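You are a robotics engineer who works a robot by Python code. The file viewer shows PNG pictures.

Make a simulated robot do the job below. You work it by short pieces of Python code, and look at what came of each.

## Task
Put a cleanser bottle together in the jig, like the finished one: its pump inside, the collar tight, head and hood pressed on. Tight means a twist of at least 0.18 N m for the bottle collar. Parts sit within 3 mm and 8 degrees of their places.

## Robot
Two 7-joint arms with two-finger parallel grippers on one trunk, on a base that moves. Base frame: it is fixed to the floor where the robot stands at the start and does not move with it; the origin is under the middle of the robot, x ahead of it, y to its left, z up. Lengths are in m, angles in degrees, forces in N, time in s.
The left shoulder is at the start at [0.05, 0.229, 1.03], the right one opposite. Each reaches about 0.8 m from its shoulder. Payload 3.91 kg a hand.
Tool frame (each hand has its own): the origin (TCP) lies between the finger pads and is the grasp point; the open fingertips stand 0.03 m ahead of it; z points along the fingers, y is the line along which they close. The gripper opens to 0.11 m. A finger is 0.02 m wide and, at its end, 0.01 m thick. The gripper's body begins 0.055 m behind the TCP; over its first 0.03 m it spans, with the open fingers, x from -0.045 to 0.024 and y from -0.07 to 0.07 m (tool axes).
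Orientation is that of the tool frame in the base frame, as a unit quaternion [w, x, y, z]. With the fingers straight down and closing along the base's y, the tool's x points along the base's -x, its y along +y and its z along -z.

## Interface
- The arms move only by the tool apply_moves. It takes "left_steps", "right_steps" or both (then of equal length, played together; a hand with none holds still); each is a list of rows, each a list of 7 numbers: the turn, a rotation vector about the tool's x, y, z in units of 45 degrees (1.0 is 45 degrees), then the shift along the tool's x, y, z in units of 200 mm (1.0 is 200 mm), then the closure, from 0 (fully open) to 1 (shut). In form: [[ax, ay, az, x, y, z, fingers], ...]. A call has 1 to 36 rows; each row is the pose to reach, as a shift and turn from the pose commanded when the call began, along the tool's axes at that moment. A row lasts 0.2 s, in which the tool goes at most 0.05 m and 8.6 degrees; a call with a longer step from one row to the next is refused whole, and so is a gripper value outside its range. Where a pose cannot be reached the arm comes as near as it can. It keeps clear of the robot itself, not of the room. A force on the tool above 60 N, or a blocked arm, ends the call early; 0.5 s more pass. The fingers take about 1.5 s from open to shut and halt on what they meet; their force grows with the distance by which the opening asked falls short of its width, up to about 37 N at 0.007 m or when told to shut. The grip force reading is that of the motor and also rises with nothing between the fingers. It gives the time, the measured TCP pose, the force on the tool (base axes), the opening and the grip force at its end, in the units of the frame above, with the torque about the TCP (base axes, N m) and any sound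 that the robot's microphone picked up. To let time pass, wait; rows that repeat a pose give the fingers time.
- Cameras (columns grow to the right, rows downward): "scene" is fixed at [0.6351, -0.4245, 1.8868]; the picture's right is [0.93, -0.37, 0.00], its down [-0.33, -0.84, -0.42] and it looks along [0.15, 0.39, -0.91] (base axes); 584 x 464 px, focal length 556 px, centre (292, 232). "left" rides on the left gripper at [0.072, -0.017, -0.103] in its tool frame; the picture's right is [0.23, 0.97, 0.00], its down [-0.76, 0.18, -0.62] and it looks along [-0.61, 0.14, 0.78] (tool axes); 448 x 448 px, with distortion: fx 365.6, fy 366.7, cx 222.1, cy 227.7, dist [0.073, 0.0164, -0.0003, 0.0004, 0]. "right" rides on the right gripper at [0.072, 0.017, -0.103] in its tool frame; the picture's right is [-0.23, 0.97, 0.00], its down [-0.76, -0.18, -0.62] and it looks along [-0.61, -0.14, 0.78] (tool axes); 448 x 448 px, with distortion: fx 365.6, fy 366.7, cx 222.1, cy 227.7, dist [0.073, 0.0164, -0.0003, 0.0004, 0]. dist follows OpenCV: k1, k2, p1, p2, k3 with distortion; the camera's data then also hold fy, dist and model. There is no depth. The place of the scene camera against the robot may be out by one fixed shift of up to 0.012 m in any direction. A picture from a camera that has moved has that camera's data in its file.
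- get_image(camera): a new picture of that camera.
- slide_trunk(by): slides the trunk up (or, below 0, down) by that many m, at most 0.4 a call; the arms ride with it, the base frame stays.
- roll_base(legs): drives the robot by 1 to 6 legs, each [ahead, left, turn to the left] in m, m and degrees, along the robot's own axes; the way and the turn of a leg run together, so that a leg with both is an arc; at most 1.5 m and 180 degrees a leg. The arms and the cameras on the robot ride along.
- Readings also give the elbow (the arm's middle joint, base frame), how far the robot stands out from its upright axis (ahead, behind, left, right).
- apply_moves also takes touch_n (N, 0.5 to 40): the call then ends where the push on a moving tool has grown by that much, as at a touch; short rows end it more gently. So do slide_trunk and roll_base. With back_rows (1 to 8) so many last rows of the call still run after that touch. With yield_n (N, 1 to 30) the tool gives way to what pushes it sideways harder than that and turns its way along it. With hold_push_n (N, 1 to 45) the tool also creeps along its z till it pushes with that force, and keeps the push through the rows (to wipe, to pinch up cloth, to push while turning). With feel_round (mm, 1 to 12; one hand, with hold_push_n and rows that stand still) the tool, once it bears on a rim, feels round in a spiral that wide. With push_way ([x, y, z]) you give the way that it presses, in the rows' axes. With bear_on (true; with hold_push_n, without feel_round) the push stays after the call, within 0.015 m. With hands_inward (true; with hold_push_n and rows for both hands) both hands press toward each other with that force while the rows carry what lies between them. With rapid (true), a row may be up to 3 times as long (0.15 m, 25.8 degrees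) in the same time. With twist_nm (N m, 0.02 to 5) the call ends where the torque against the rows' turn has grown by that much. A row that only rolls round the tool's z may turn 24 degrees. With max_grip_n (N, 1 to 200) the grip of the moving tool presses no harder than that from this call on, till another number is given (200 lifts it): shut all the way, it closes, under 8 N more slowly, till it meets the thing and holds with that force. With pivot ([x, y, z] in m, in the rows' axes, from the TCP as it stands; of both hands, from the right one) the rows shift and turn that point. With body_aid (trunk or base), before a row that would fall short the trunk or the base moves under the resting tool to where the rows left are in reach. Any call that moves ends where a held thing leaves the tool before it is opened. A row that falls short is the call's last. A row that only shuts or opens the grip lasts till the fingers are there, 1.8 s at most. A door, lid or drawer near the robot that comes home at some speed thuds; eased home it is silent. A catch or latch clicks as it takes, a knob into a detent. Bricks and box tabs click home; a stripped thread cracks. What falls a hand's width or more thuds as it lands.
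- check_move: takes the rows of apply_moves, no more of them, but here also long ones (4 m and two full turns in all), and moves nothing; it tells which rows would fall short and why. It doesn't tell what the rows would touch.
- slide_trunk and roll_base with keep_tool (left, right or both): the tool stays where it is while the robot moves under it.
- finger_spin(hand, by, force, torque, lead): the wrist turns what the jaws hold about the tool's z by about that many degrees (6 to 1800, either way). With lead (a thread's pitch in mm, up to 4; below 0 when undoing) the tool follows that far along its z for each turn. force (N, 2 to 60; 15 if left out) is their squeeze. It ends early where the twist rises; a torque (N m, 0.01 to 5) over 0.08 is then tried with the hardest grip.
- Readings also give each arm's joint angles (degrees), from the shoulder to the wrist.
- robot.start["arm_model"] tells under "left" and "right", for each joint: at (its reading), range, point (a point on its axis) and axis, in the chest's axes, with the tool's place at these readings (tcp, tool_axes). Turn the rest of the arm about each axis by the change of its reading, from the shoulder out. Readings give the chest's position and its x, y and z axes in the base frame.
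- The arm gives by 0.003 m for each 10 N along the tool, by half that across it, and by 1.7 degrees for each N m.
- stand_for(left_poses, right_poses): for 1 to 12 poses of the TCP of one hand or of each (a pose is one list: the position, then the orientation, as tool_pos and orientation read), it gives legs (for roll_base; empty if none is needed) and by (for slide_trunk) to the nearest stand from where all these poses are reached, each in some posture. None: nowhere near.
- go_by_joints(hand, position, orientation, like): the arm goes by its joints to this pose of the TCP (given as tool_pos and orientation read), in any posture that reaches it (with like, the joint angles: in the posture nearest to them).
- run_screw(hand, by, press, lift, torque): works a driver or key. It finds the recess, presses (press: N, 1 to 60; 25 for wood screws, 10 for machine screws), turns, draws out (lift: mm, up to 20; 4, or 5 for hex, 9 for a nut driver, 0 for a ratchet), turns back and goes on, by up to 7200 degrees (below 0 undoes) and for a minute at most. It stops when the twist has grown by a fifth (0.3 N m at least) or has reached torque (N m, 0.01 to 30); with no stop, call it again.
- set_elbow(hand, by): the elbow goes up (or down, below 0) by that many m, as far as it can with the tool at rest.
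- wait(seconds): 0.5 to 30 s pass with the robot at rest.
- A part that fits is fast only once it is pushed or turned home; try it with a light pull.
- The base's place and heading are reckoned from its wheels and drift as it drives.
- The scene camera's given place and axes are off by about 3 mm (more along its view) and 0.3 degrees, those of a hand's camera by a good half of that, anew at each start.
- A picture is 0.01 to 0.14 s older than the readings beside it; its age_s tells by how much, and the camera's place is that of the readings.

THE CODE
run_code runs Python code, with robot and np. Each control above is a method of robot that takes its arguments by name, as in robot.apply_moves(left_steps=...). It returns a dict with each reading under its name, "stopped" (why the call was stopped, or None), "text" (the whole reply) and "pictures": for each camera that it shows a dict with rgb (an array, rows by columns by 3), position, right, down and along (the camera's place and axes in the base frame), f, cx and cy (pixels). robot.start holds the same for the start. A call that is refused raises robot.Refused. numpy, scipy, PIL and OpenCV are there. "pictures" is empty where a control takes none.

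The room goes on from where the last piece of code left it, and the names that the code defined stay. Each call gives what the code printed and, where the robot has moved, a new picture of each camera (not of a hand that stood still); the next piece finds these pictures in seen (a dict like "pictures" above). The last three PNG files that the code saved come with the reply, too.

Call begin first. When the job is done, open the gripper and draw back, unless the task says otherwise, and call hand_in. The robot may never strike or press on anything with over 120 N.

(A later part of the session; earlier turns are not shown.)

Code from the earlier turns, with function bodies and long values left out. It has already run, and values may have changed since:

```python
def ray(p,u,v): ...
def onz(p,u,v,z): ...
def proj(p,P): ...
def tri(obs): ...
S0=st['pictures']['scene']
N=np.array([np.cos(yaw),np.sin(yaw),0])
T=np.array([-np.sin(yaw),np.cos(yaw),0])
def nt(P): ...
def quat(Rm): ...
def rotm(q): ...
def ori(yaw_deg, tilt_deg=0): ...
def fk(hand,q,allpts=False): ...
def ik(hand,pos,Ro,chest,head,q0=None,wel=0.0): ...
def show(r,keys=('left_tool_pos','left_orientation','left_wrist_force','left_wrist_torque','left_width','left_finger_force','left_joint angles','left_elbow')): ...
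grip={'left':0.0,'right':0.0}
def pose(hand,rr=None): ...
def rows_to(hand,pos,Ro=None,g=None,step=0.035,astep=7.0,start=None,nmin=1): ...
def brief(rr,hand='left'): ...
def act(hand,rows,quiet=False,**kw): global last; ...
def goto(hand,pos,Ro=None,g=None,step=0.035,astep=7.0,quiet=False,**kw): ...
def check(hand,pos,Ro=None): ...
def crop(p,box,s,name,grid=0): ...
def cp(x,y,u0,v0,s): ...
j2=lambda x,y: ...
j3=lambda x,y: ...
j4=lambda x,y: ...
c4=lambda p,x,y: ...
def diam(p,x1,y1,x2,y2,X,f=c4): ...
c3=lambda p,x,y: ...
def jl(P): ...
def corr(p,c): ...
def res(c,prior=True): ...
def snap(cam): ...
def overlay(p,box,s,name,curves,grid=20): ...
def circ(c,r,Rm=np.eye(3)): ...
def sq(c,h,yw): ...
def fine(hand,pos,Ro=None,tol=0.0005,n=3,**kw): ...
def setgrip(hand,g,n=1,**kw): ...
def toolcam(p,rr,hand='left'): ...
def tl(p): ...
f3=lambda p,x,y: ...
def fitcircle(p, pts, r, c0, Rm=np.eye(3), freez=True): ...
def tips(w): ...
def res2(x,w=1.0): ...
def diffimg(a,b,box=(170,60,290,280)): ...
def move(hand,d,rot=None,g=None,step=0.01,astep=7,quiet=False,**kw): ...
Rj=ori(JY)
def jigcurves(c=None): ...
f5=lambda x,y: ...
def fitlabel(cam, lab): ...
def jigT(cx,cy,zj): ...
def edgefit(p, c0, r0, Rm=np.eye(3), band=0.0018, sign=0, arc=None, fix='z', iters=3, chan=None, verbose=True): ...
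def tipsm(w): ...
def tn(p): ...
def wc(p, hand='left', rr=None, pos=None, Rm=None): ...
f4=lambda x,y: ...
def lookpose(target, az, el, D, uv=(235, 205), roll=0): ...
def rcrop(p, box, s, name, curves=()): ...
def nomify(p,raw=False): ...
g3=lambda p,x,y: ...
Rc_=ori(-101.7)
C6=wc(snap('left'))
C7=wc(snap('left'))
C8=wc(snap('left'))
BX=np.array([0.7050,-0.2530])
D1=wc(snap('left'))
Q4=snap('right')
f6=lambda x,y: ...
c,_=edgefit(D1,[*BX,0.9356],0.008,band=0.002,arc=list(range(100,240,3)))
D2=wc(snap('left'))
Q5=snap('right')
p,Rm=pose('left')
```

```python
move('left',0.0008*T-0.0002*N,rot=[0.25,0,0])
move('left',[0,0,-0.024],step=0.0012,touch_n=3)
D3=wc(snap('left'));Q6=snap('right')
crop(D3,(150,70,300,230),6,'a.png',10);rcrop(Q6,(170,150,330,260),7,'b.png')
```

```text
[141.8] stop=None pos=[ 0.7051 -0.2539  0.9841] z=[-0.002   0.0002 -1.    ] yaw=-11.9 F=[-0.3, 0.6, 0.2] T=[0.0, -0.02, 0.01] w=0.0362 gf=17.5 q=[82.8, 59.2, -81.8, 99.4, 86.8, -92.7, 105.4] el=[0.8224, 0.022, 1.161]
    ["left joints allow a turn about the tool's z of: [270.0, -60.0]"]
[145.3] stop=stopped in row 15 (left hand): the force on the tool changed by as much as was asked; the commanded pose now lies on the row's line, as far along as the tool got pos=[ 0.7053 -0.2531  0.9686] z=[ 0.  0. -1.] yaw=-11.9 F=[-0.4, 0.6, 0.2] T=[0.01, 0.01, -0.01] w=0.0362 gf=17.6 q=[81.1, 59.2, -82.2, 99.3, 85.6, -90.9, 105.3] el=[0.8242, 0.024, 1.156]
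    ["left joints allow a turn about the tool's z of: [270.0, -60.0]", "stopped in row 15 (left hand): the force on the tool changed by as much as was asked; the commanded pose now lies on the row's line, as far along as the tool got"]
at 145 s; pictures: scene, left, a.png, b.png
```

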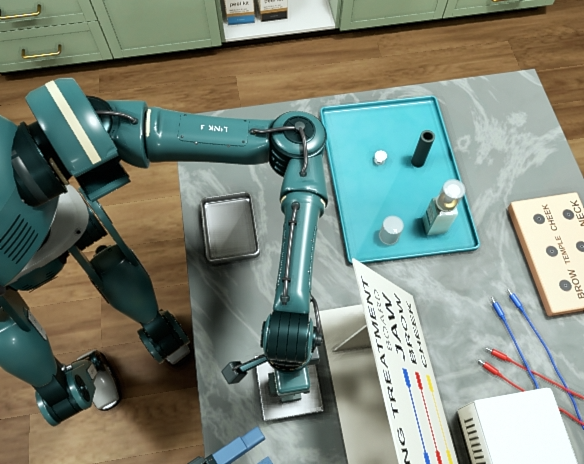

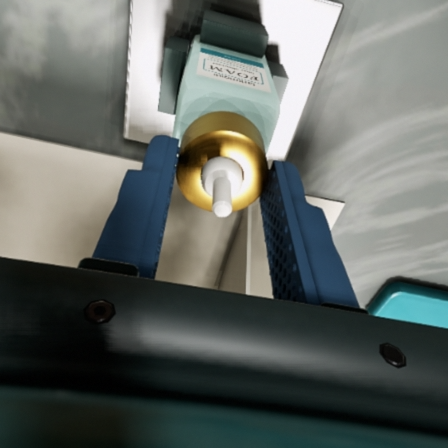

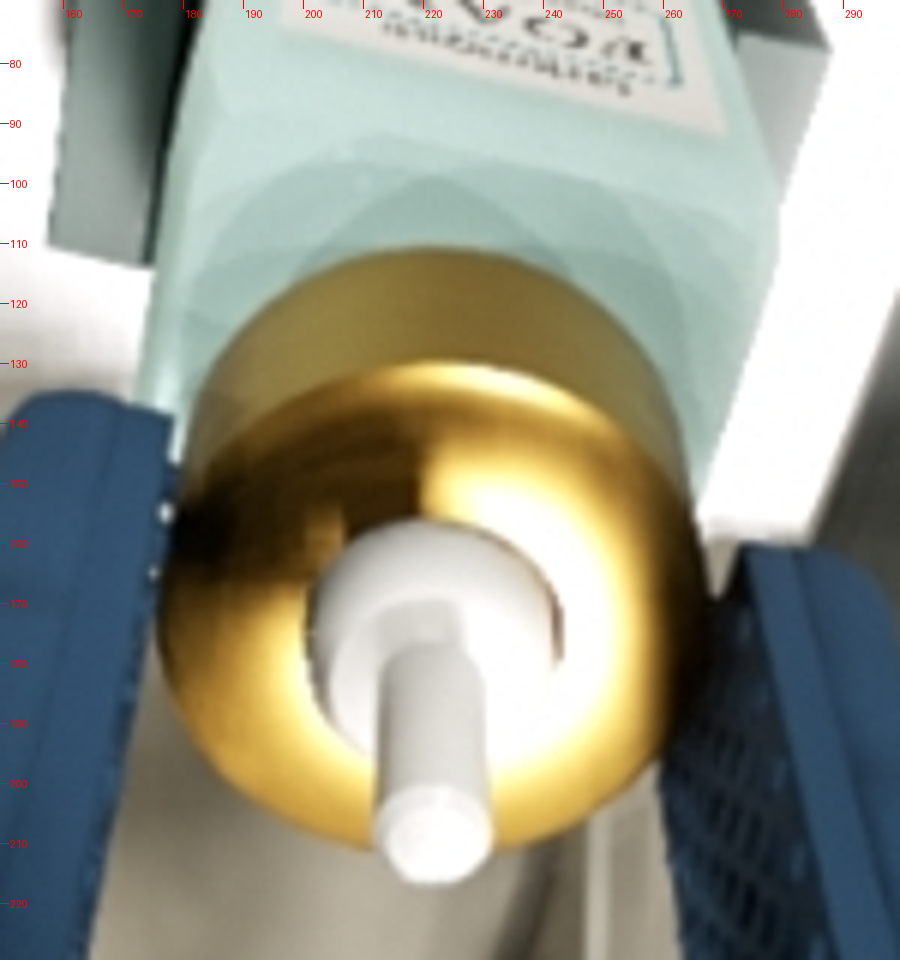

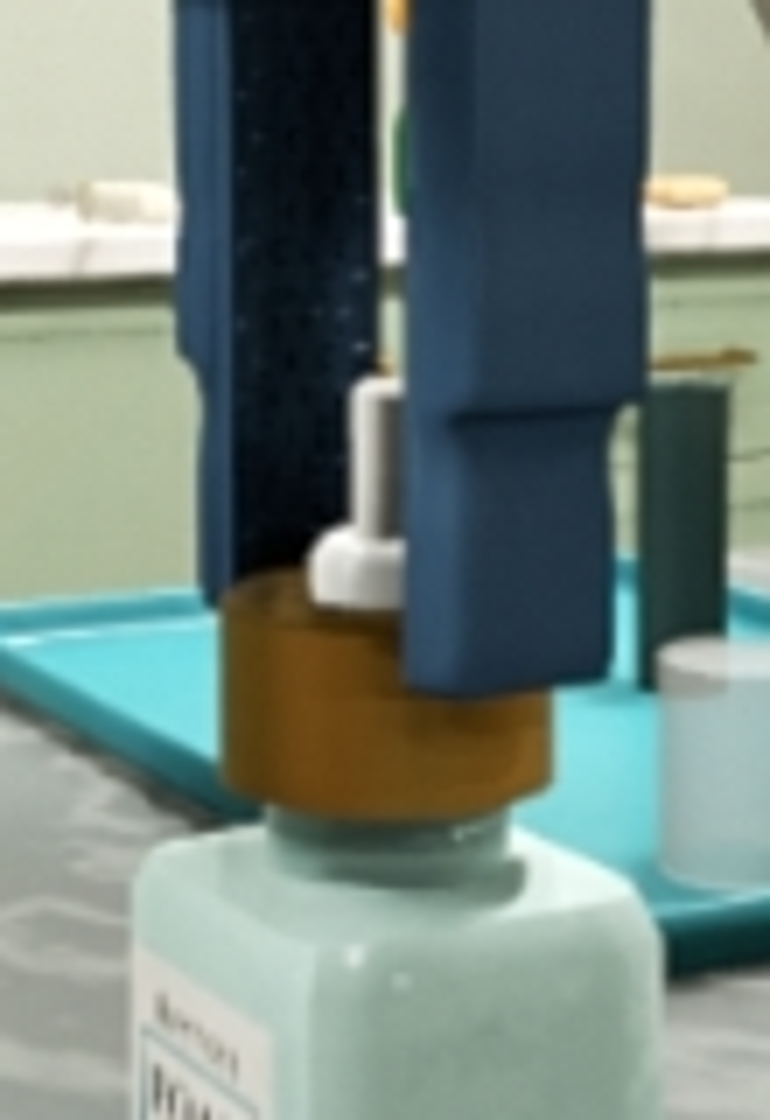

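```python
Sx=dict(S0);Sx['position']=np.array(S0['position'])+[0.009,0.001,0]
bc,e=tri([(Sx,352.5,258),(Q6,128,169)]);print('board corner',bc,nt(bc),e,'jig',nt(np.array([*BX,0])))
def roll(deg,dz=0.0,per=6.0,g=None,**kw):
    n=int(np.ceil(abs(deg)/per));g=grip['left'] if g is None else g
    return act('left',[[0,0,deg/45*i/n,0,0,dz/0.2*i/n,g] for i in range(1,n+1)],**kw)
roll(110,per=5,hold_push_n=3,twist_nm=0.1)
Q7=snap('right');rcrop(Q7,(170,150,330,260),7,'b.png')
```

```text
board corner [ 0.8561 -0.1466  1.0655] [0.8676 0.0421 1.0655] [0.0004, 0.0004] jig [ 0.743  -0.0944  0.    ]
[150.1] stop=None pos=[ 0.7053 -0.2521  0.9675] z=[ 0.  0. -1.] yaw=-121.7 F=[-0.3, -0.6, 1.8] T=[-0.04, -0.01, 0.02] w=0.0362 gf=17.7 q=[79.3, 59.1, -80.0, 99.5, 84.7, -91.6, -4.4] el=[0.8224, 0.0233, 1.1532]
    ["left joints allow a turn about the tool's z of: [160.0, -170.0]"]
at 150 s; pictures: scene, left, b.png
```

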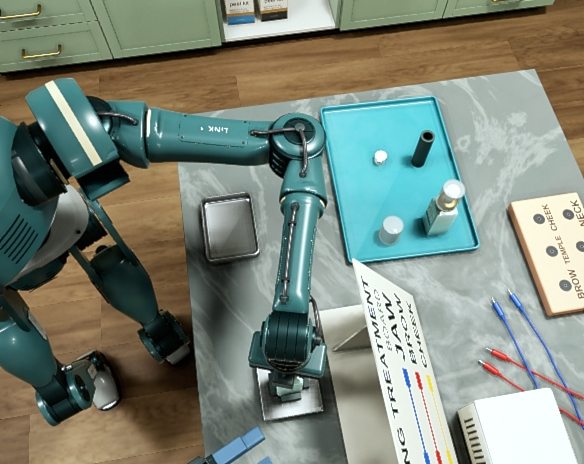

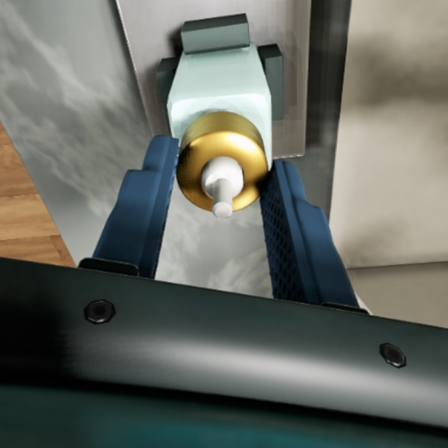

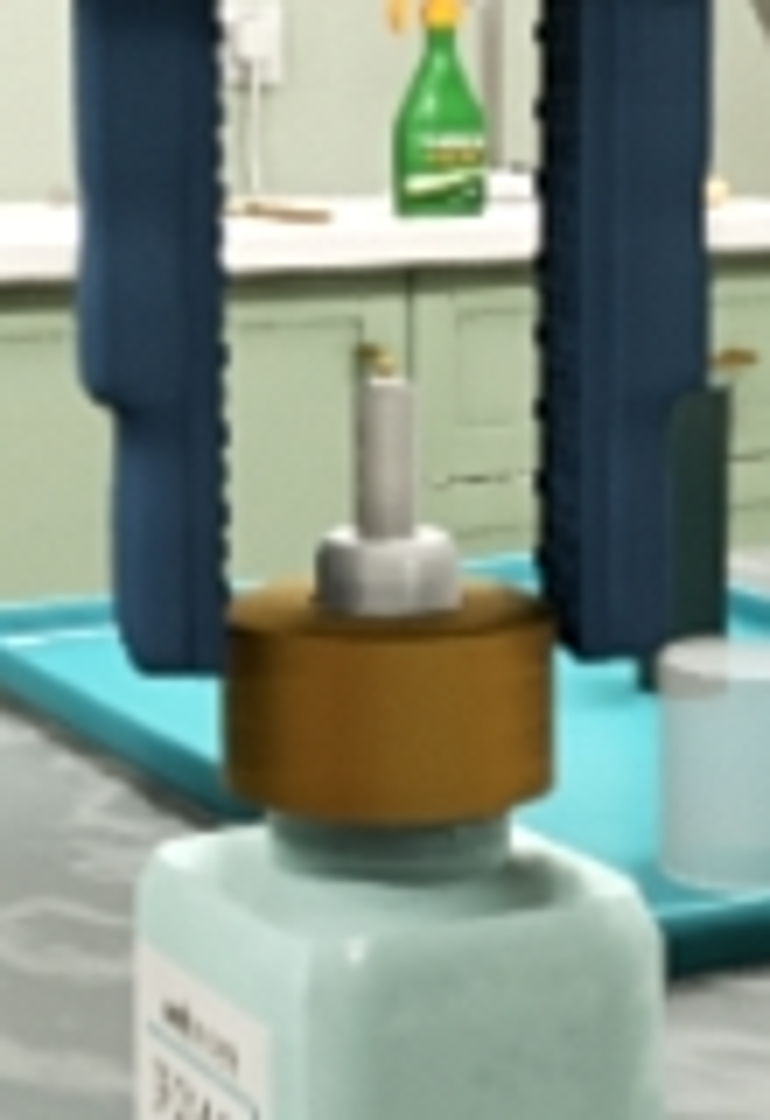

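```python
def collar_edge(Q):
    g=Q['rgb'].astype(float);s=(g[...,0]-g[...,2])/(g.sum(2)+30)
    prof=s[200:209,262:300].mean(0);d=np.gradient(prof);i=np.argmin(d)
    a,b,c=d[i-1:i+2];return round(262+i+0.5*(a-c)/(a-2*b+c),2)
print(collar_edge(Q6),collar_edge(Q7))
setgrip('left',0.575)
roll(-110,dz=0.008,per=15)
setgrip('left',1.0,max_grip_n=12)
print(collar_edge(snap('right')))
roll(110,per=5,hold_push_n=2.5,twist_nm=0.1)
Q8=snap('right');print(collar_edge(Q8));rcrop(Q8,(170,150,330,260),7,'b.png')
```

```text
286.79 287.46
[150.6] stop=None pos=[ 0.7042 -0.2528  0.9675] z=[ 0.0017  0.001  -1.    ] yaw=-121.8 F=[-0.5, -0.4, 0.2] T=[0.0, -0.01, 0.0] w=0.0463 gf=0.1 q=[79.2, 59.1, -80.1, 99.5, 84.6, -91.6, -4.5] el=[0.8224, 0.0233, 1.1532]
    ["left joints allow a turn about the tool's z of: [160.0, -170.0]"]
[152.6] stop=None pos=[ 0.7047 -0.2529  0.9605] z=[-0.0018  0.0022 -1.    ] yaw=-11.7 F=[-0.8, -0.4, -0.1] T=[0.0, 0.02, 0.02] w=0.0463 gf=0.0 q=[77.9, 58.9, -79.1, 99.2, 84.1, -91.7, 105.5] el=[0.8245, 0.0243, 1.1434]
    ["left joints allow a turn about the tool's z of: [270.0, -60.0]"]
[153.8] stop=None pos=[ 0.7047 -0.2532  0.9604] z=[-0.0018  0.0022 -1.    ] yaw=-11.6 F=[0.6, -0.5, -0.2] T=[0.0, -0.02, 0.02] w=0.0366 gf=10.8 q=[77.9, 58.9, -79.0, 99.2, 84.0, -91.7, 105.5] el=[0.8245, 0.0243, 1.1434]
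    ["left joints allow a turn about the tool's z of: [270.0, -60.0]"]
287.52
[158.7] stop=None pos=[ 0.7051 -0.2532  0.957 ] z=[ 0.0008  0.0027 -1.    ] yaw=-121.8 F=[1.2, -0.7, 2.8] T=[-0.06, -0.16, 0.02] w=0.0366 gf=10.4 q=[76.7, 58.7, -77.7, 99.0, 83.4, -92.2, -4.9] el=[0.8246, 0.0238, 1.1409]
    ["left joints allow a turn about the tool's z of: [160.0, -170.0]"]
289.51
at 159 s; pictures: scene, left, b.png
```

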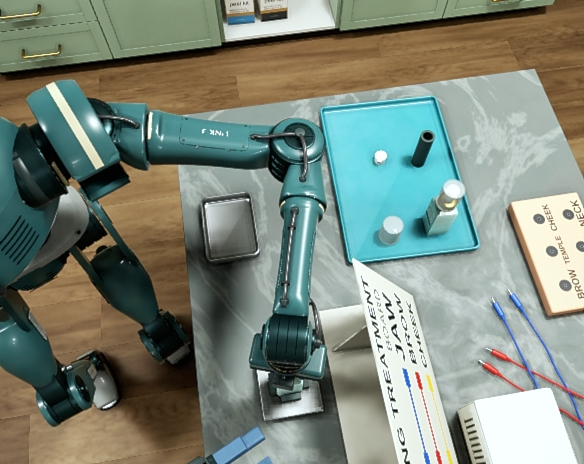

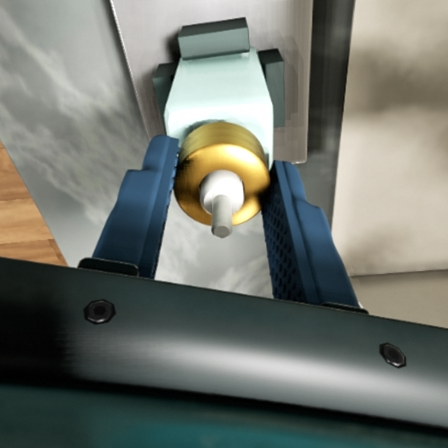

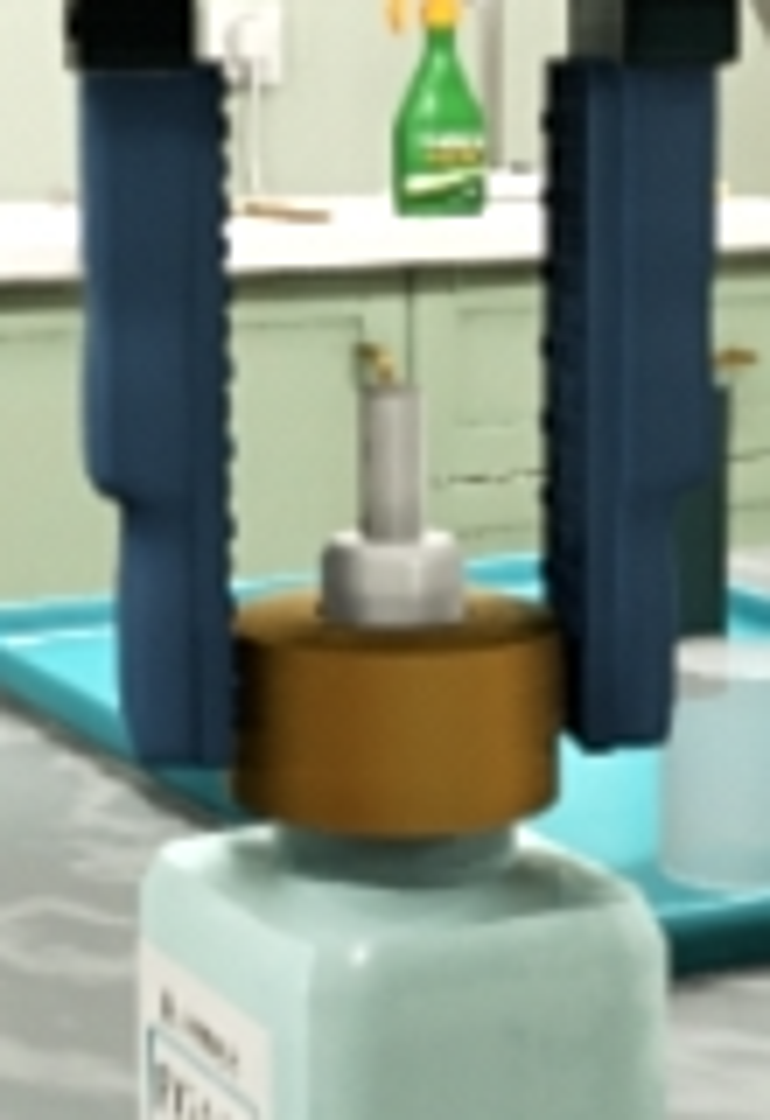

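```python
def yawnow():
    p,Rm=pose('left');return np.degrees(np.arctan2(-Rm[0,1],Rm[1,1]))
setgrip('left',0.575)
roll(yawnow()+15,per=15)
print(collar_edge(snap('right')))
last=robot.finger_spin(hand='left',by=100,force=12,torque=0.25,lead=3);brief(last)
Q9=snap('right');print(collar_edge(Q9));rcrop(Q9,(170,150,330,260),7,'b.png')
```

```text
[159.3] stop=None pos=[ 0.7054 -0.2528  0.9567] z=[-0.0002  0.0045 -1.    ] yaw=-122.0 F=[-0.2, -0.1, 0.2] T=[-0.01, -0.01, 0.0] w=0.0463 gf=0.2 q=[76.6, 58.7, -77.7, 99.2, 83.4, -92.2, -4.9] el=[0.8252, 0.0251, 1.1389]
    ["left joints allow a turn about the tool's z of: [160.0, -170.0]"]
[161.3] stop=None pos=[ 0.7057 -0.253   0.9586] z=[-0.006   0.0008 -1.    ] yaw=-14.5 F=[0.2, 0.0, -0.5] T=[-0.01, 0.02, -0.04] w=0.0463 gf=0.1 q=[72.9, 58.4, -73.5, 99.1, 81.9, -93.1, 102.1] el=[0.8218, 0.0225, 1.1319]
    ["left joints allow a turn about the tool's z of: [270.0, -70.0]"]
289.43
[168.6] stop=None pos=[ 0.7056 -0.2532  0.9569] z=[ 0.0023  0.0038 -1.    ] yaw=-114.9 F=[-0.6, -0.3, 0.3] T=[0.01, 0.01, -0.03] w=0.0548 gf=0.1 q=[64.2, 56.2, -61.3, 99.1, 77.0, -99.0, 0.9] el=[0.8159, 0.0236, 1.1044]
    ['fingers rolled: 100.0', 'strokes: 2']
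290.4
at 169 s; pictures: scene, left, b.png
```

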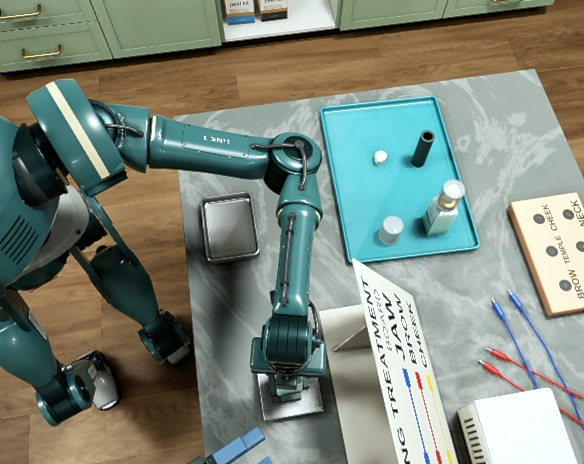

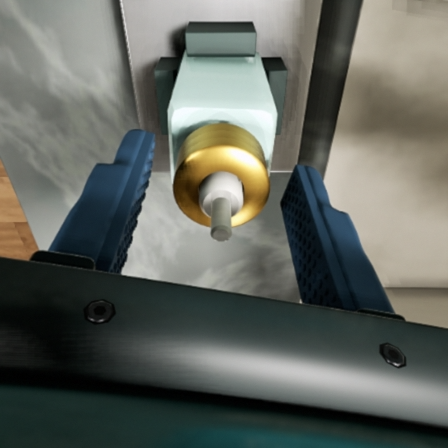

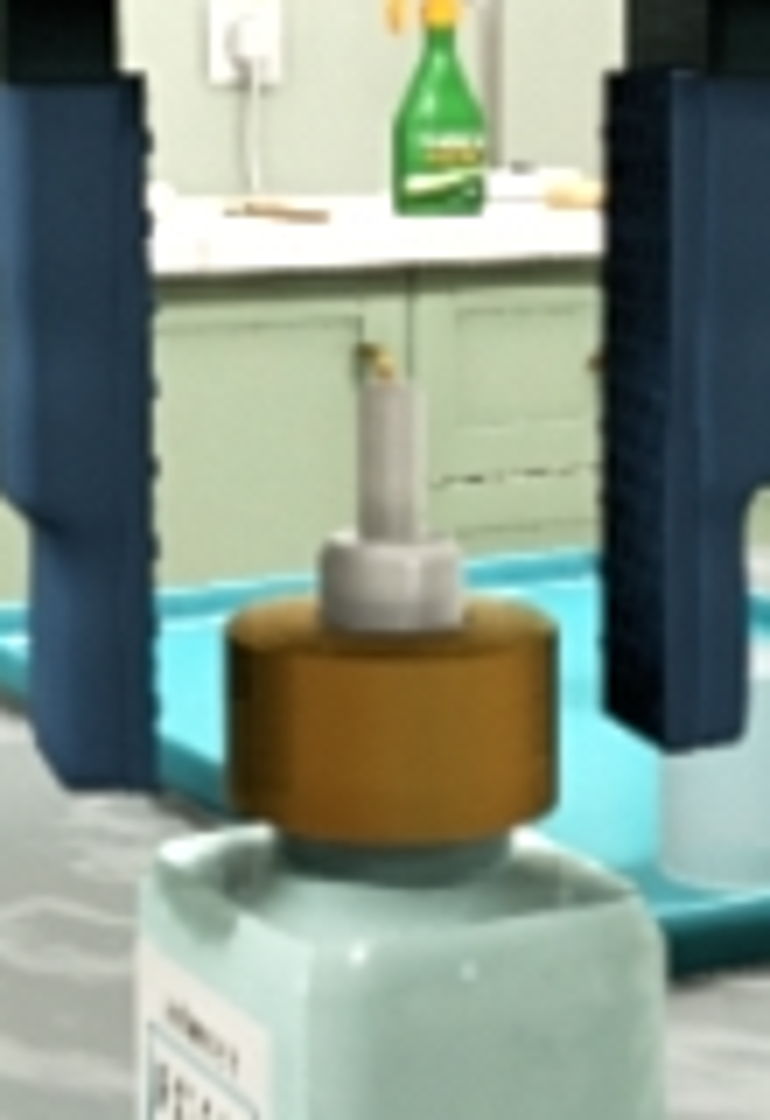

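```python
def gnow(): return float(np.clip(1-last['left_width']/0.11,0,1))
for i in range(3):
    grip['left']=0.5
    roll(yawnow()+15,per=15,quiet=True)
    last=robot.finger_spin(hand='left',by=100,force=12,torque=0.25,lead=2.7);brief(last)
    Q9=snap('right');print(collar_edge(Q9))
    if last['stopped'] or 'twist' in last['text'] or last['fingers rolled']<95:break
rcrop(Q9,(170,150,330,260),7,'b.png')
```

```text
[178.1] stop=None pos=[ 0.705  -0.2519  0.9562] z=[ 0.0006  0.0028 -1.    ] yaw=-115.1 F=[-0.2, -0.3, 0.0] T=[0.01, 0.02, 0.02] w=0.0551 gf=0.0 q=[56.4, 53.5, -50.8, 99.0, 72.2, -103.5, -0.9] el=[0.8077, 0.0234, 1.0844]
    ['fingers rolled: 100.0', 'strokes: 2']
291.82
[187.4] stop=None pos=[ 0.7037 -0.2523  0.9558] z=[-0.0017 -0.0011 -1.    ] yaw=-114.7 F=[1.1, 0.4, 0.2] T=[-0.02, -0.02, 0.0] w=0.0559 gf=0.0 q=[55.3, 53.0, -49.0, 99.3, 71.5, -104.3, -0.8] el=[0.8089, 0.02, 1.0745]
    ['fingers rolled: 100.0', 'strokes: 2']
292.58
[197.1] stop=None pos=[ 0.7051 -0.2528  0.9555] z=[ 0.  0. -1.] yaw=-115.3 F=[0.8, -0.2, 0.4] T=[0.0, -0.02, 0.03] w=0.055 gf=0.3 q=[54.2, 52.5, -47.5, 99.2, 70.6, -105.0, -1.6] el=[0.8046, 0.0201, 1.0745]
    ['fingers rolled: 100.0', 'strokes: 2']
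294.27
at 197 s; pictures: scene, b.png
```

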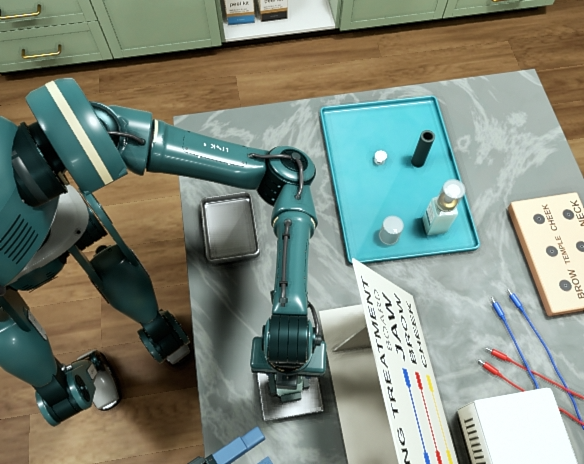

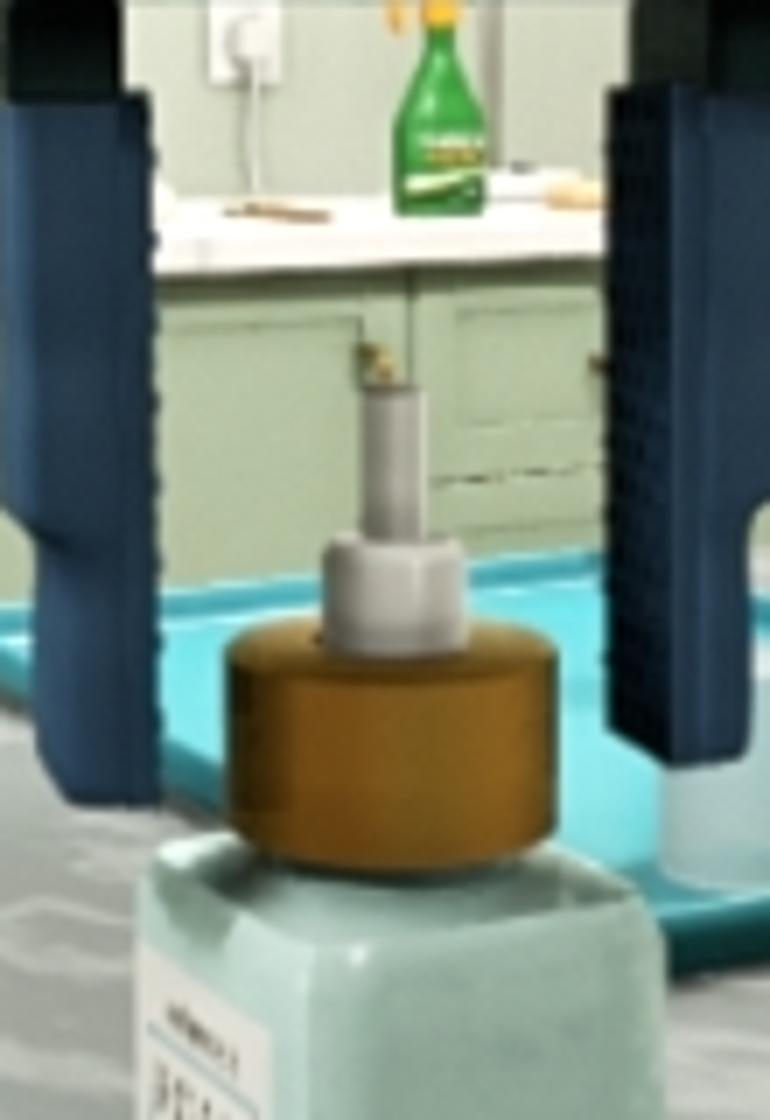

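```python
for i in range(2):
    grip['left']=0.5
    roll(yawnow()+15,per=15,quiet=True)
    last=robot.finger_spin(hand='left',by=100,force=12,torque=0.25,lead=3);brief(last)
    Q9=snap('right');print(collar_edge(Q9))
    if last['stopped'] or 'twist' in last['text'] or last['fingers rolled']<95:break
print(last['text'])
rcrop(Q9,(170,150,330,260),7,'b.png')
```

```text
[206.4] stop=None pos=[ 0.7062 -0.2522  0.9529] z=[-0.0005  0.0044 -1.    ] yaw=-114.7 F=[0.0, -0.3, -0.6] T=[0.02, -0.02, 0.0] w=0.0553 gf=0.1 q=[54.9, 52.8, -48.8, 98.8, 71.3, -104.4, -1.1] el=[0.8066, 0.0204, 1.0755]
    ['fingers rolled: 100.0', 'strokes: 2']
295.41
[222.4] stop=the twist at the wrist rose to the torque asked for pos=[ 0.7059 -0.2526  0.9534] z=[-0.0016  0.0023 -1.    ] yaw=-21.6 F=[0.1, -0.1, -0.4] T=[-0.03, -0.04, 0.02] w=0.0557 gf=0.0 q=[52.9, 51.5, -45.7, 98.8, 69.6, -106.1, 91.5] el=[0.8027, 0.0193, 1.0664]
    ['fingers rolled: 32.0', 'strokes: 2', 'stopped: the twist at the wrist rose to the torque asked for']
295.35
clock: 222.4
left_tool_pos: [0.7059, -0.2526, 0.9534]
left_orientation: [-0.001, 0.187, 0.982, 0.001]
left_wrist_force: [0.1, -0.1, -0.4]
left_mean force: [-0.16, 0.13, 0.0]
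left_wrist_torque: [-0.03, -0.04, 0.02]
left_width: 0.0557
left_finger_force: 0.0
left_joint angles: [52.9, 51.5, -45.7, 98.8, 69.6, -106.1, 91.5]
left_elbow: [0.8027, 0.0193, 1.0664]
right_tool_pos: [0.6011, -0.3641, 0.985]
right_orientation: [-0.463, 0.636, -0.371, 0.493]
right_wrist_force: [0.8, 0.0, -0.6]
right_mean force: [0.29, -0.09, -0.23]
right_wrist_torque: [0.02, 0.01, 0.0]
right_width: 0.1101
right_finger_force: 0.0
right_joint angles: [61.4, -2.5, -66.9, 44.6, -38.8, 47.4, -18.7]
right_elbow: [0.1805, -0.2237, 1.0403]
trunk travel left (down, up): [-0.4, 0.103]
robot x, y, heading: [0.2997, 0.135, -77.5]
stands out: [0.655, 0.295, 0.537, 0.295]
chest position: [0.3027, 0.1368, 1.1803]
chest axes: [[0.2169, -0.9762, 0.0], [0.9762, 0.2169, 0.0], [0.0, 0.0, 1.0]]
fingers rolled: 32.0
strokes: 2
stopped: the twist at the wrist rose to the torque asked for
at 222 s; pictures: scene, left, b.png
```

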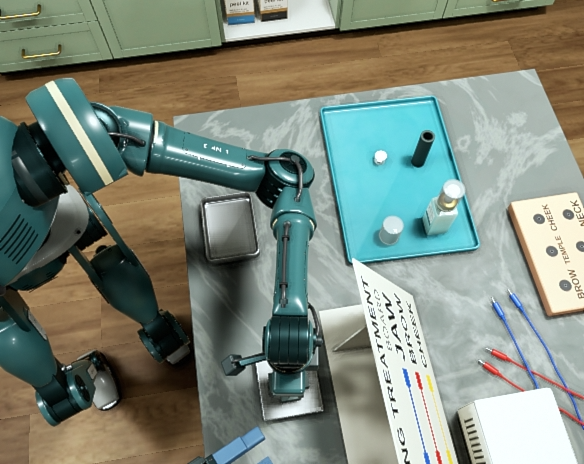

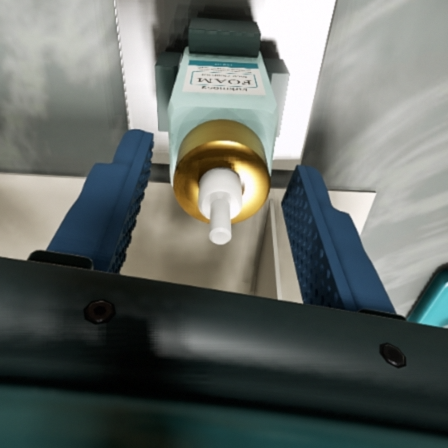

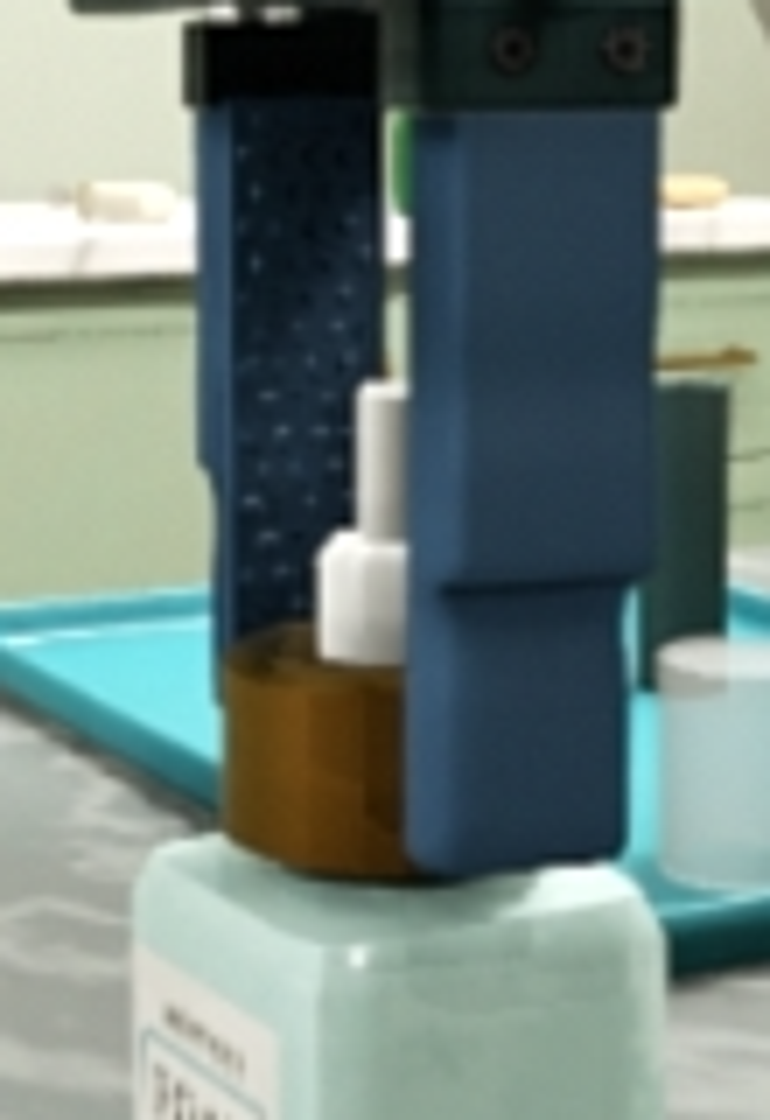

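```python
def meanFT(n=5):
    global last
    F=[];
    for i in range(n):
        last=robot.apply_moves(left_steps=[[0,0,0,0,0,0,grip['left']]]);F.append(np.r_[last['left_wrist_force'],last['left_wrist_torque']])
    return np.mean(F,0)
grip['left']=0.5
b0=meanFT();print('open',b0)
setgrip('left',1.0,max_grip_n=22)
print('held',meanFT())
for i in range(16):
    roll(0.6,per=0.2,quiet=True)
    m=meanFT(4);print(i,round(yawnow(),1),m)
    if m[5]-b0[5]>0.225:break
brief(last)
```

```text
open [-0.5    0.14   0.    -0.    -0.016 -0.002]
[225.2] stop=None pos=[ 0.7059 -0.2526  0.9534] z=[-0.0016  0.0023 -1.    ] yaw=-21.6 F=[-0.7, 0.0, 0.8] T=[-0.02, 0.03, -0.03] w=0.0355 gf=20.2 q=[52.9, 51.5, -45.7, 98.8, 69.6, -106.1, 91.5] el=[0.8027, 0.0193, 1.0664]
    ["left joints allow a turn about the tool's z of: [260.0, -80.0]"]
held [-0.4   -0.1   -0.36  -0.004 -0.018 -0.014]
0 -22.0 [ 0.05   -0.225   0.25    0.015  -0.      0.0225]
1 -22.6 [-0.275   0.425   0.275   0.035   0.0125  0.    ]
2 -23.0 [ 0.275  -0.      0.075   0.015   0.0025  0.    ]
3 -24.1 [ 0.     -0.425   0.45   -0.0225 -0.025   0.0175]
4 -24.4 [-0.425 -0.35  -0.075 -0.005  0.     0.1  ]
5 -24.8 [ 0.075  0.025 -0.15  -0.01  -0.01   0.15 ]
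6 -25.4 [ 0.075  -0.25   -0.2    -0.0025  0.0075  0.1725]
7 -26.1 [ 0.05    0.075   0.375   0.0075 -0.005   0.19  ]
8 -26.7 [-0.1    -0.275  -0.25   -0.0125 -0.015   0.185 ]
9 -27.4 [-0.15   -0.05   -0.025  -0.0025  0.      0.205 ]
10 -28.0 [ 0.475   0.175  -0.775   0.0125  0.0025  0.19  ]
11 -28.4 [-0.225   0.5     0.225   0.01   -0.0025  0.1825]
12 -29.3 [ 0.075  -0.125   0.05    0.0025  0.0025  0.2225]
13 -29.5 [-0.075  -0.125   0.15    0.0025 -0.01    0.1825]
14 -30.4 [ 0.425   0.075  -0.2    -0.      0.      0.2175]
15 -30.9 [ 0.1     0.6     0.225  -0.0075 -0.0025  0.22  ]
[258.4] stop=None pos=[ 0.7064 -0.2527  0.9544] z=[ 0.0011  0.0039 -1.    ] yaw=-30.9 F=[-0.2, 0.7, 0.7] T=[0.0, 0.02, 0.18] w=0.0355 gf=20.5 q=[55.6, 52.9, -49.9, 98.6, 71.5, -103.8, 83.0] el=[0.8065, 0.0212, 1.0801]
    ["left joints allow a turn about the tool's z of: [250.0, -90.0]"]
at 258 s; pictures: scene, left
```

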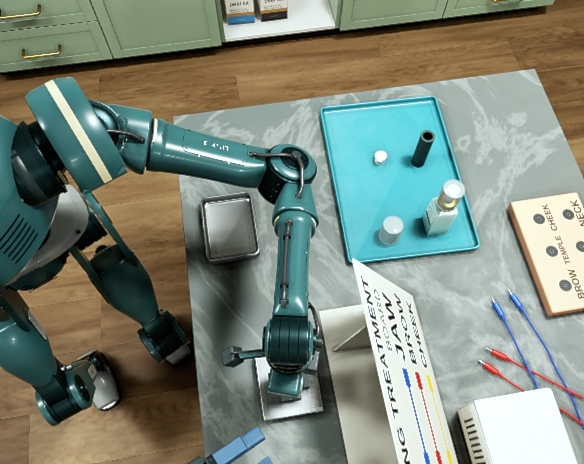

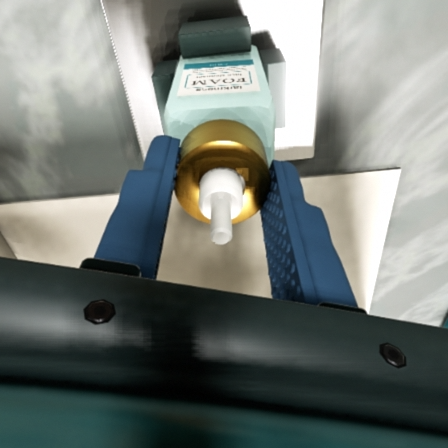

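```python
for i in range(10):
    roll(1.2,per=0.3,quiet=True)
    m=meanFT(6);print(i,round(yawnow(),1),m)
    if m[5]>0.26:break
brief(last)
```

```text
0 -32.0 [0.2    0.1167 0.1    0.0133 0.0033 0.2217]
1 -33.2 [-0.15   -0.0833  0.2     0.005  -0.0017  0.2   ]
2 -34.3 [ 1.6167 -0.45    0.2167 -0.0217 -0.105   0.2117]
3 -35.7 [ 0.2    -0.55   -0.      0.0033 -0.005   0.2033]
4 -36.7 [ 0.1167 -0.     -0.35    0.0083  0.0067  0.2417]
5 -38.1 [-0.3     0.0833  0.0833  0.0317  0.      0.24  ]
6 -39.2 [-0.1     0.35   -0.1333  0.      0.005   0.2333]
7 -40.3 [-0.2667 -0.0167 -0.0833  0.005   0.0117  0.2383]
8 -41.6 [-0.4833  0.2     0.1     0.0133 -0.0133  0.2433]
9 -42.7 [-0.4833  0.0833  0.15    0.     -0.01    0.25  ]
[286.5] stop=None pos=[ 0.7062 -0.2533  0.9539] z=[-0.0023  0.0052 -1.    ] yaw=-42.7 F=[-0.1, 0.1, -0.5] T=[0.03, -0.01, 0.23] w=0.0355 gf=20.8 q=[56.0, 53.2, -50.6, 98.5, 72.0, -103.4, 71.2] el=[0.8063, 0.023, 1.0817]
    ["left joints allow a turn about the tool's z of: [240.0, -100.0]"]
at 287 s; pictures: scene, left
```

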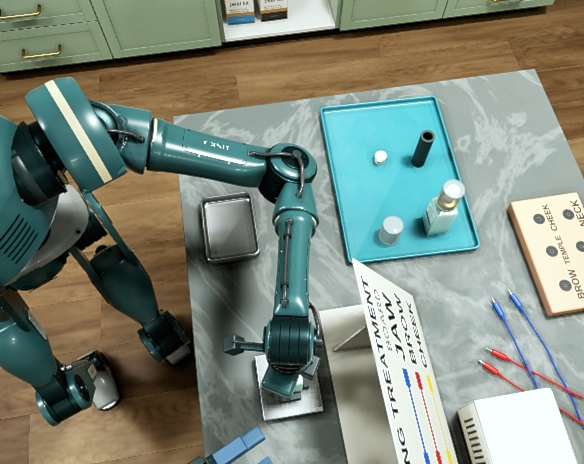

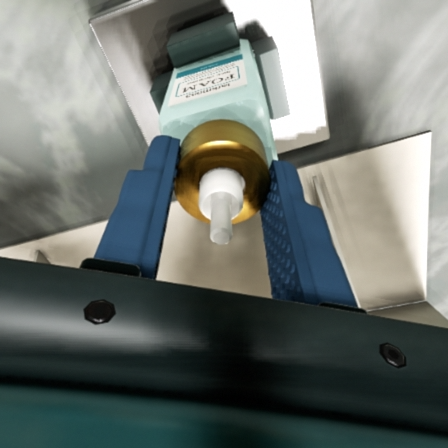

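```python
roll(5,per=0.5,quiet=True)
print(round(yawnow(),1),meanFT(10))
setgrip('left',0.5)
move('left',[0,0,0.065],step=0.012)
Q10=snap('right');print(collar_edge(Q10));rcrop(Q10,(170,150,330,260),7,'b.png')
goto('left',[*BX,1.02],Rj)
N2=wc(snap('left'));crop(N2,(150,0,300,170),6,'a.png',10)
```

```text
-47.1 [-0.25  -0.33   0.04  -0.005 -0.009  0.275]
[292.6] stop=None pos=[ 0.7062 -0.2534  0.9538] z=[-0.0028  0.0035 -1.    ] yaw=-48.3 F=[0.6, 0.3, 0.0] T=[0.0, -0.02, 0.04] w=0.0549 gf=0.0 q=[56.2, 53.3, -51.0, 98.6, 72.1, -103.1, 65.6] el=[0.8072, 0.021, 1.0808]
    ["left joints allow a turn about the tool's z of: [240.0, -110.0]"]
[294.2] stop=None pos=[ 0.706  -0.2529  1.0198] z=[-0.0018  0.0008 -1.    ] yaw=-48.4 F=[0.4, 0.1, 0.2] T=[-0.01, -0.02, -0.02] w=0.0549 gf=0.1 q=[68.8, 55.1, -55.9, 99.2, 80.4, -107.9, 68.1] el=[0.8171, 0.0126, 1.1206]
    ["left joints allow a turn about the tool's z of: [240.0, -100.0]"]
295.65
[295.7] stop=None pos=[ 0.7042 -0.2535  1.0187] z=[-0.0016  0.0042 -1.    ] yaw=-11.4 F=[0.2, 0.4, -0.5] T=[-0.01, 0.02, 0.02] w=0.0549 gf=0.0 q=[70.8, 55.5, -58.6, 99.0, 81.5, -106.7, 105.5] el=[0.8131, 0.0122, 1.1295]
    ["left joints allow a turn about the tool's z of: [270.0, -60.0]"]
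at 296 s; pictures: scene, left, b.png, a.png
```

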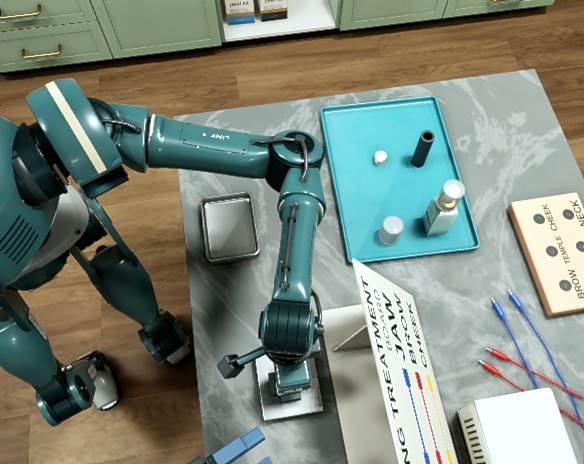

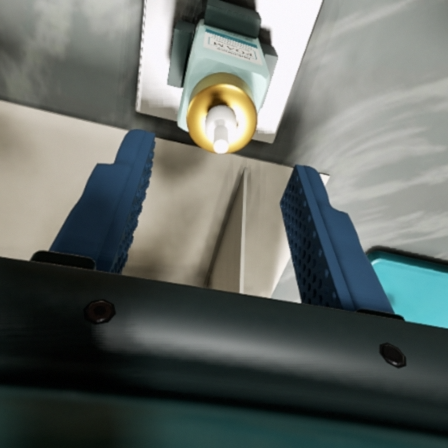

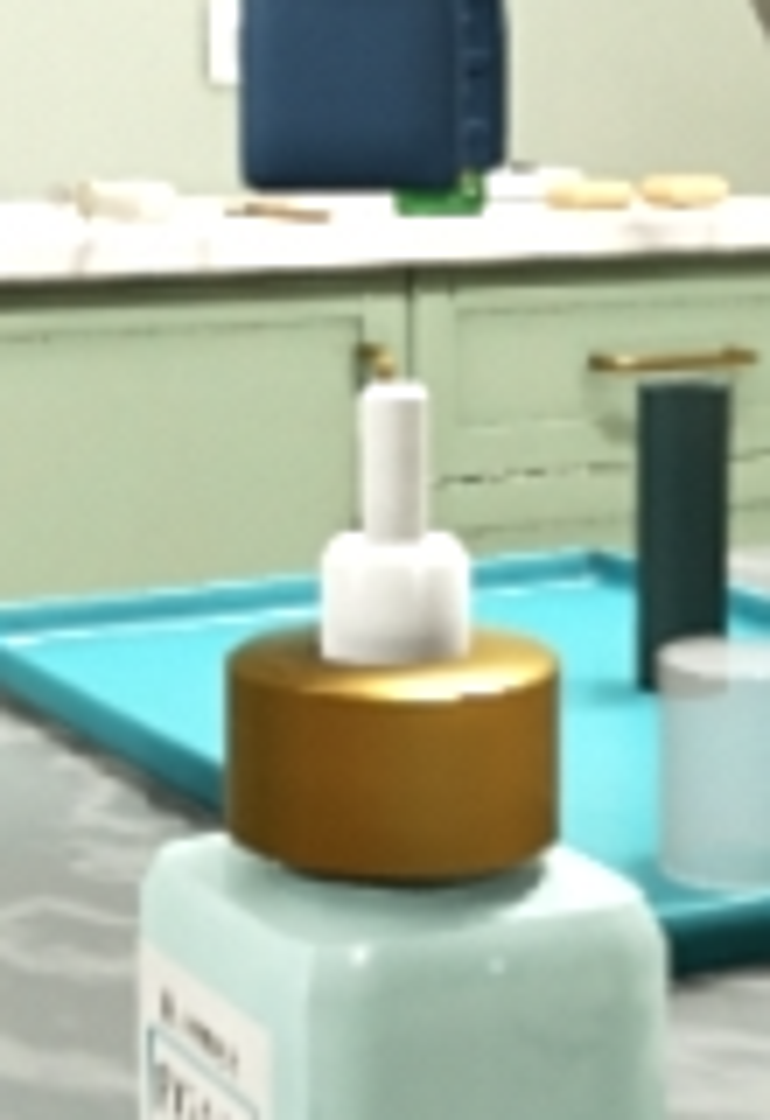

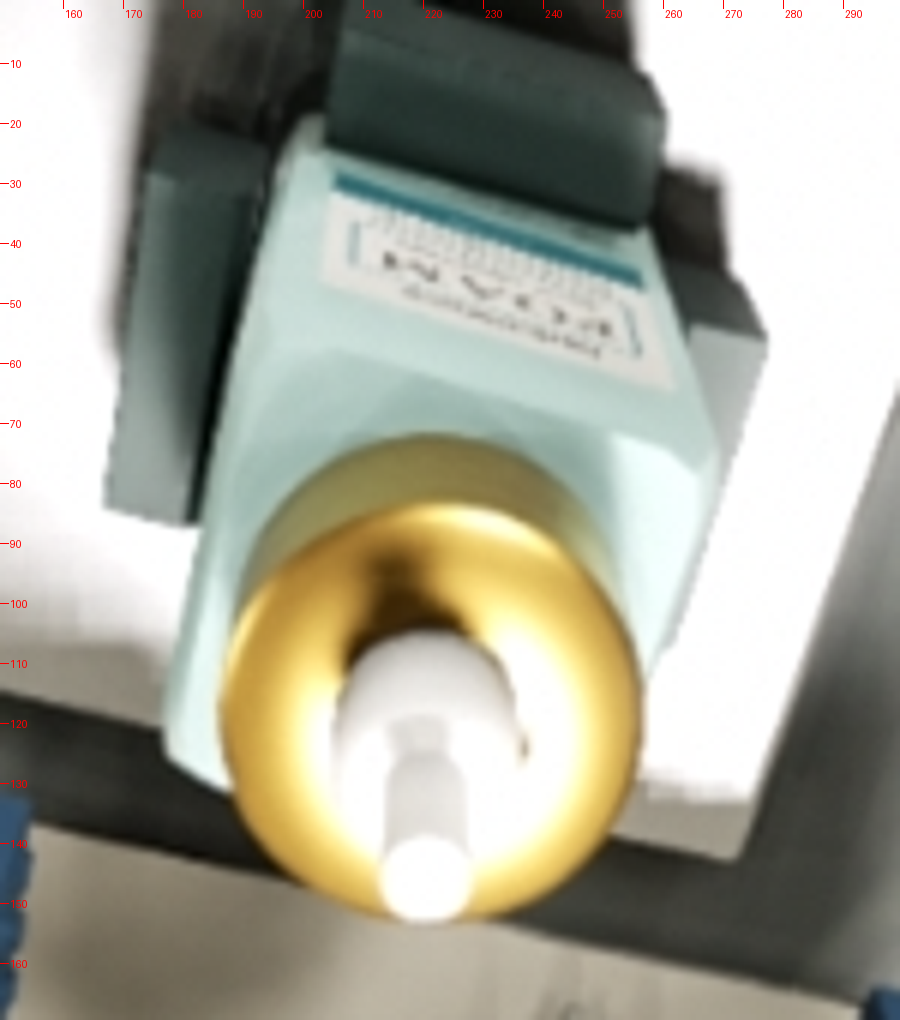

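```python
goto('left',[0.735,-0.11,1.025],ori(-20),step=0.03,quiet=True)
goto('left',[0.83,0.06,1.01],ori(-10),step=0.03,quiet=True)
Rh=ori(22,12)
HC=np.array([1.077,0.137])
goto('left',[1.04,0.13,0.93],ori(0,12),step=0.03,g=0.64)
H1=wc(snap('left'))
goto('left',np.array([*HC,0.865])-0.03*Rh[:,2],Rh,step=0.015)
H2=wc(snap('left'))
crop(H1,(150,60,300,210),6,'a.png',10);crop(H2,(150,40,300,190),6,'b.png',10)
```

```text
[301.1] stop=None pos=[1.041  0.1323 0.9342] z=[ 0.2028  0.0108 -0.9792] yaw=0.5 F=[-0.4, 0.3, 1.0] T=[0.01, 0.01, 0.01] w=0.0399 gf=0.1 q=[64.4, 117.7, -91.0, 87.2, 94.0, -59.5, 48.9] el=[0.7929, 0.3122, 1.2313]
    ["left joints allow a turn about the tool's z of: [220.0, -120.0]"]
[302.2] stop=None pos=[1.0703 0.1342 0.893 ] z=[ 0.1957  0.0777 -0.9776] yaw=21.6 F=[-0.9, -0.7, 0.1] T=[-0.02, 0.01, -0.02] w=0.0399 gf=0.1 q=[62.6, 108.9, -95.6, 75.6, 95.3, -56.8, 67.3] el=[0.8144, 0.2737, 1.2132]
    ["left joints allow a turn about the tool's z of: [240.0, -100.0]"]
at 302 s; pictures: scene, left, a.png, b.png
```

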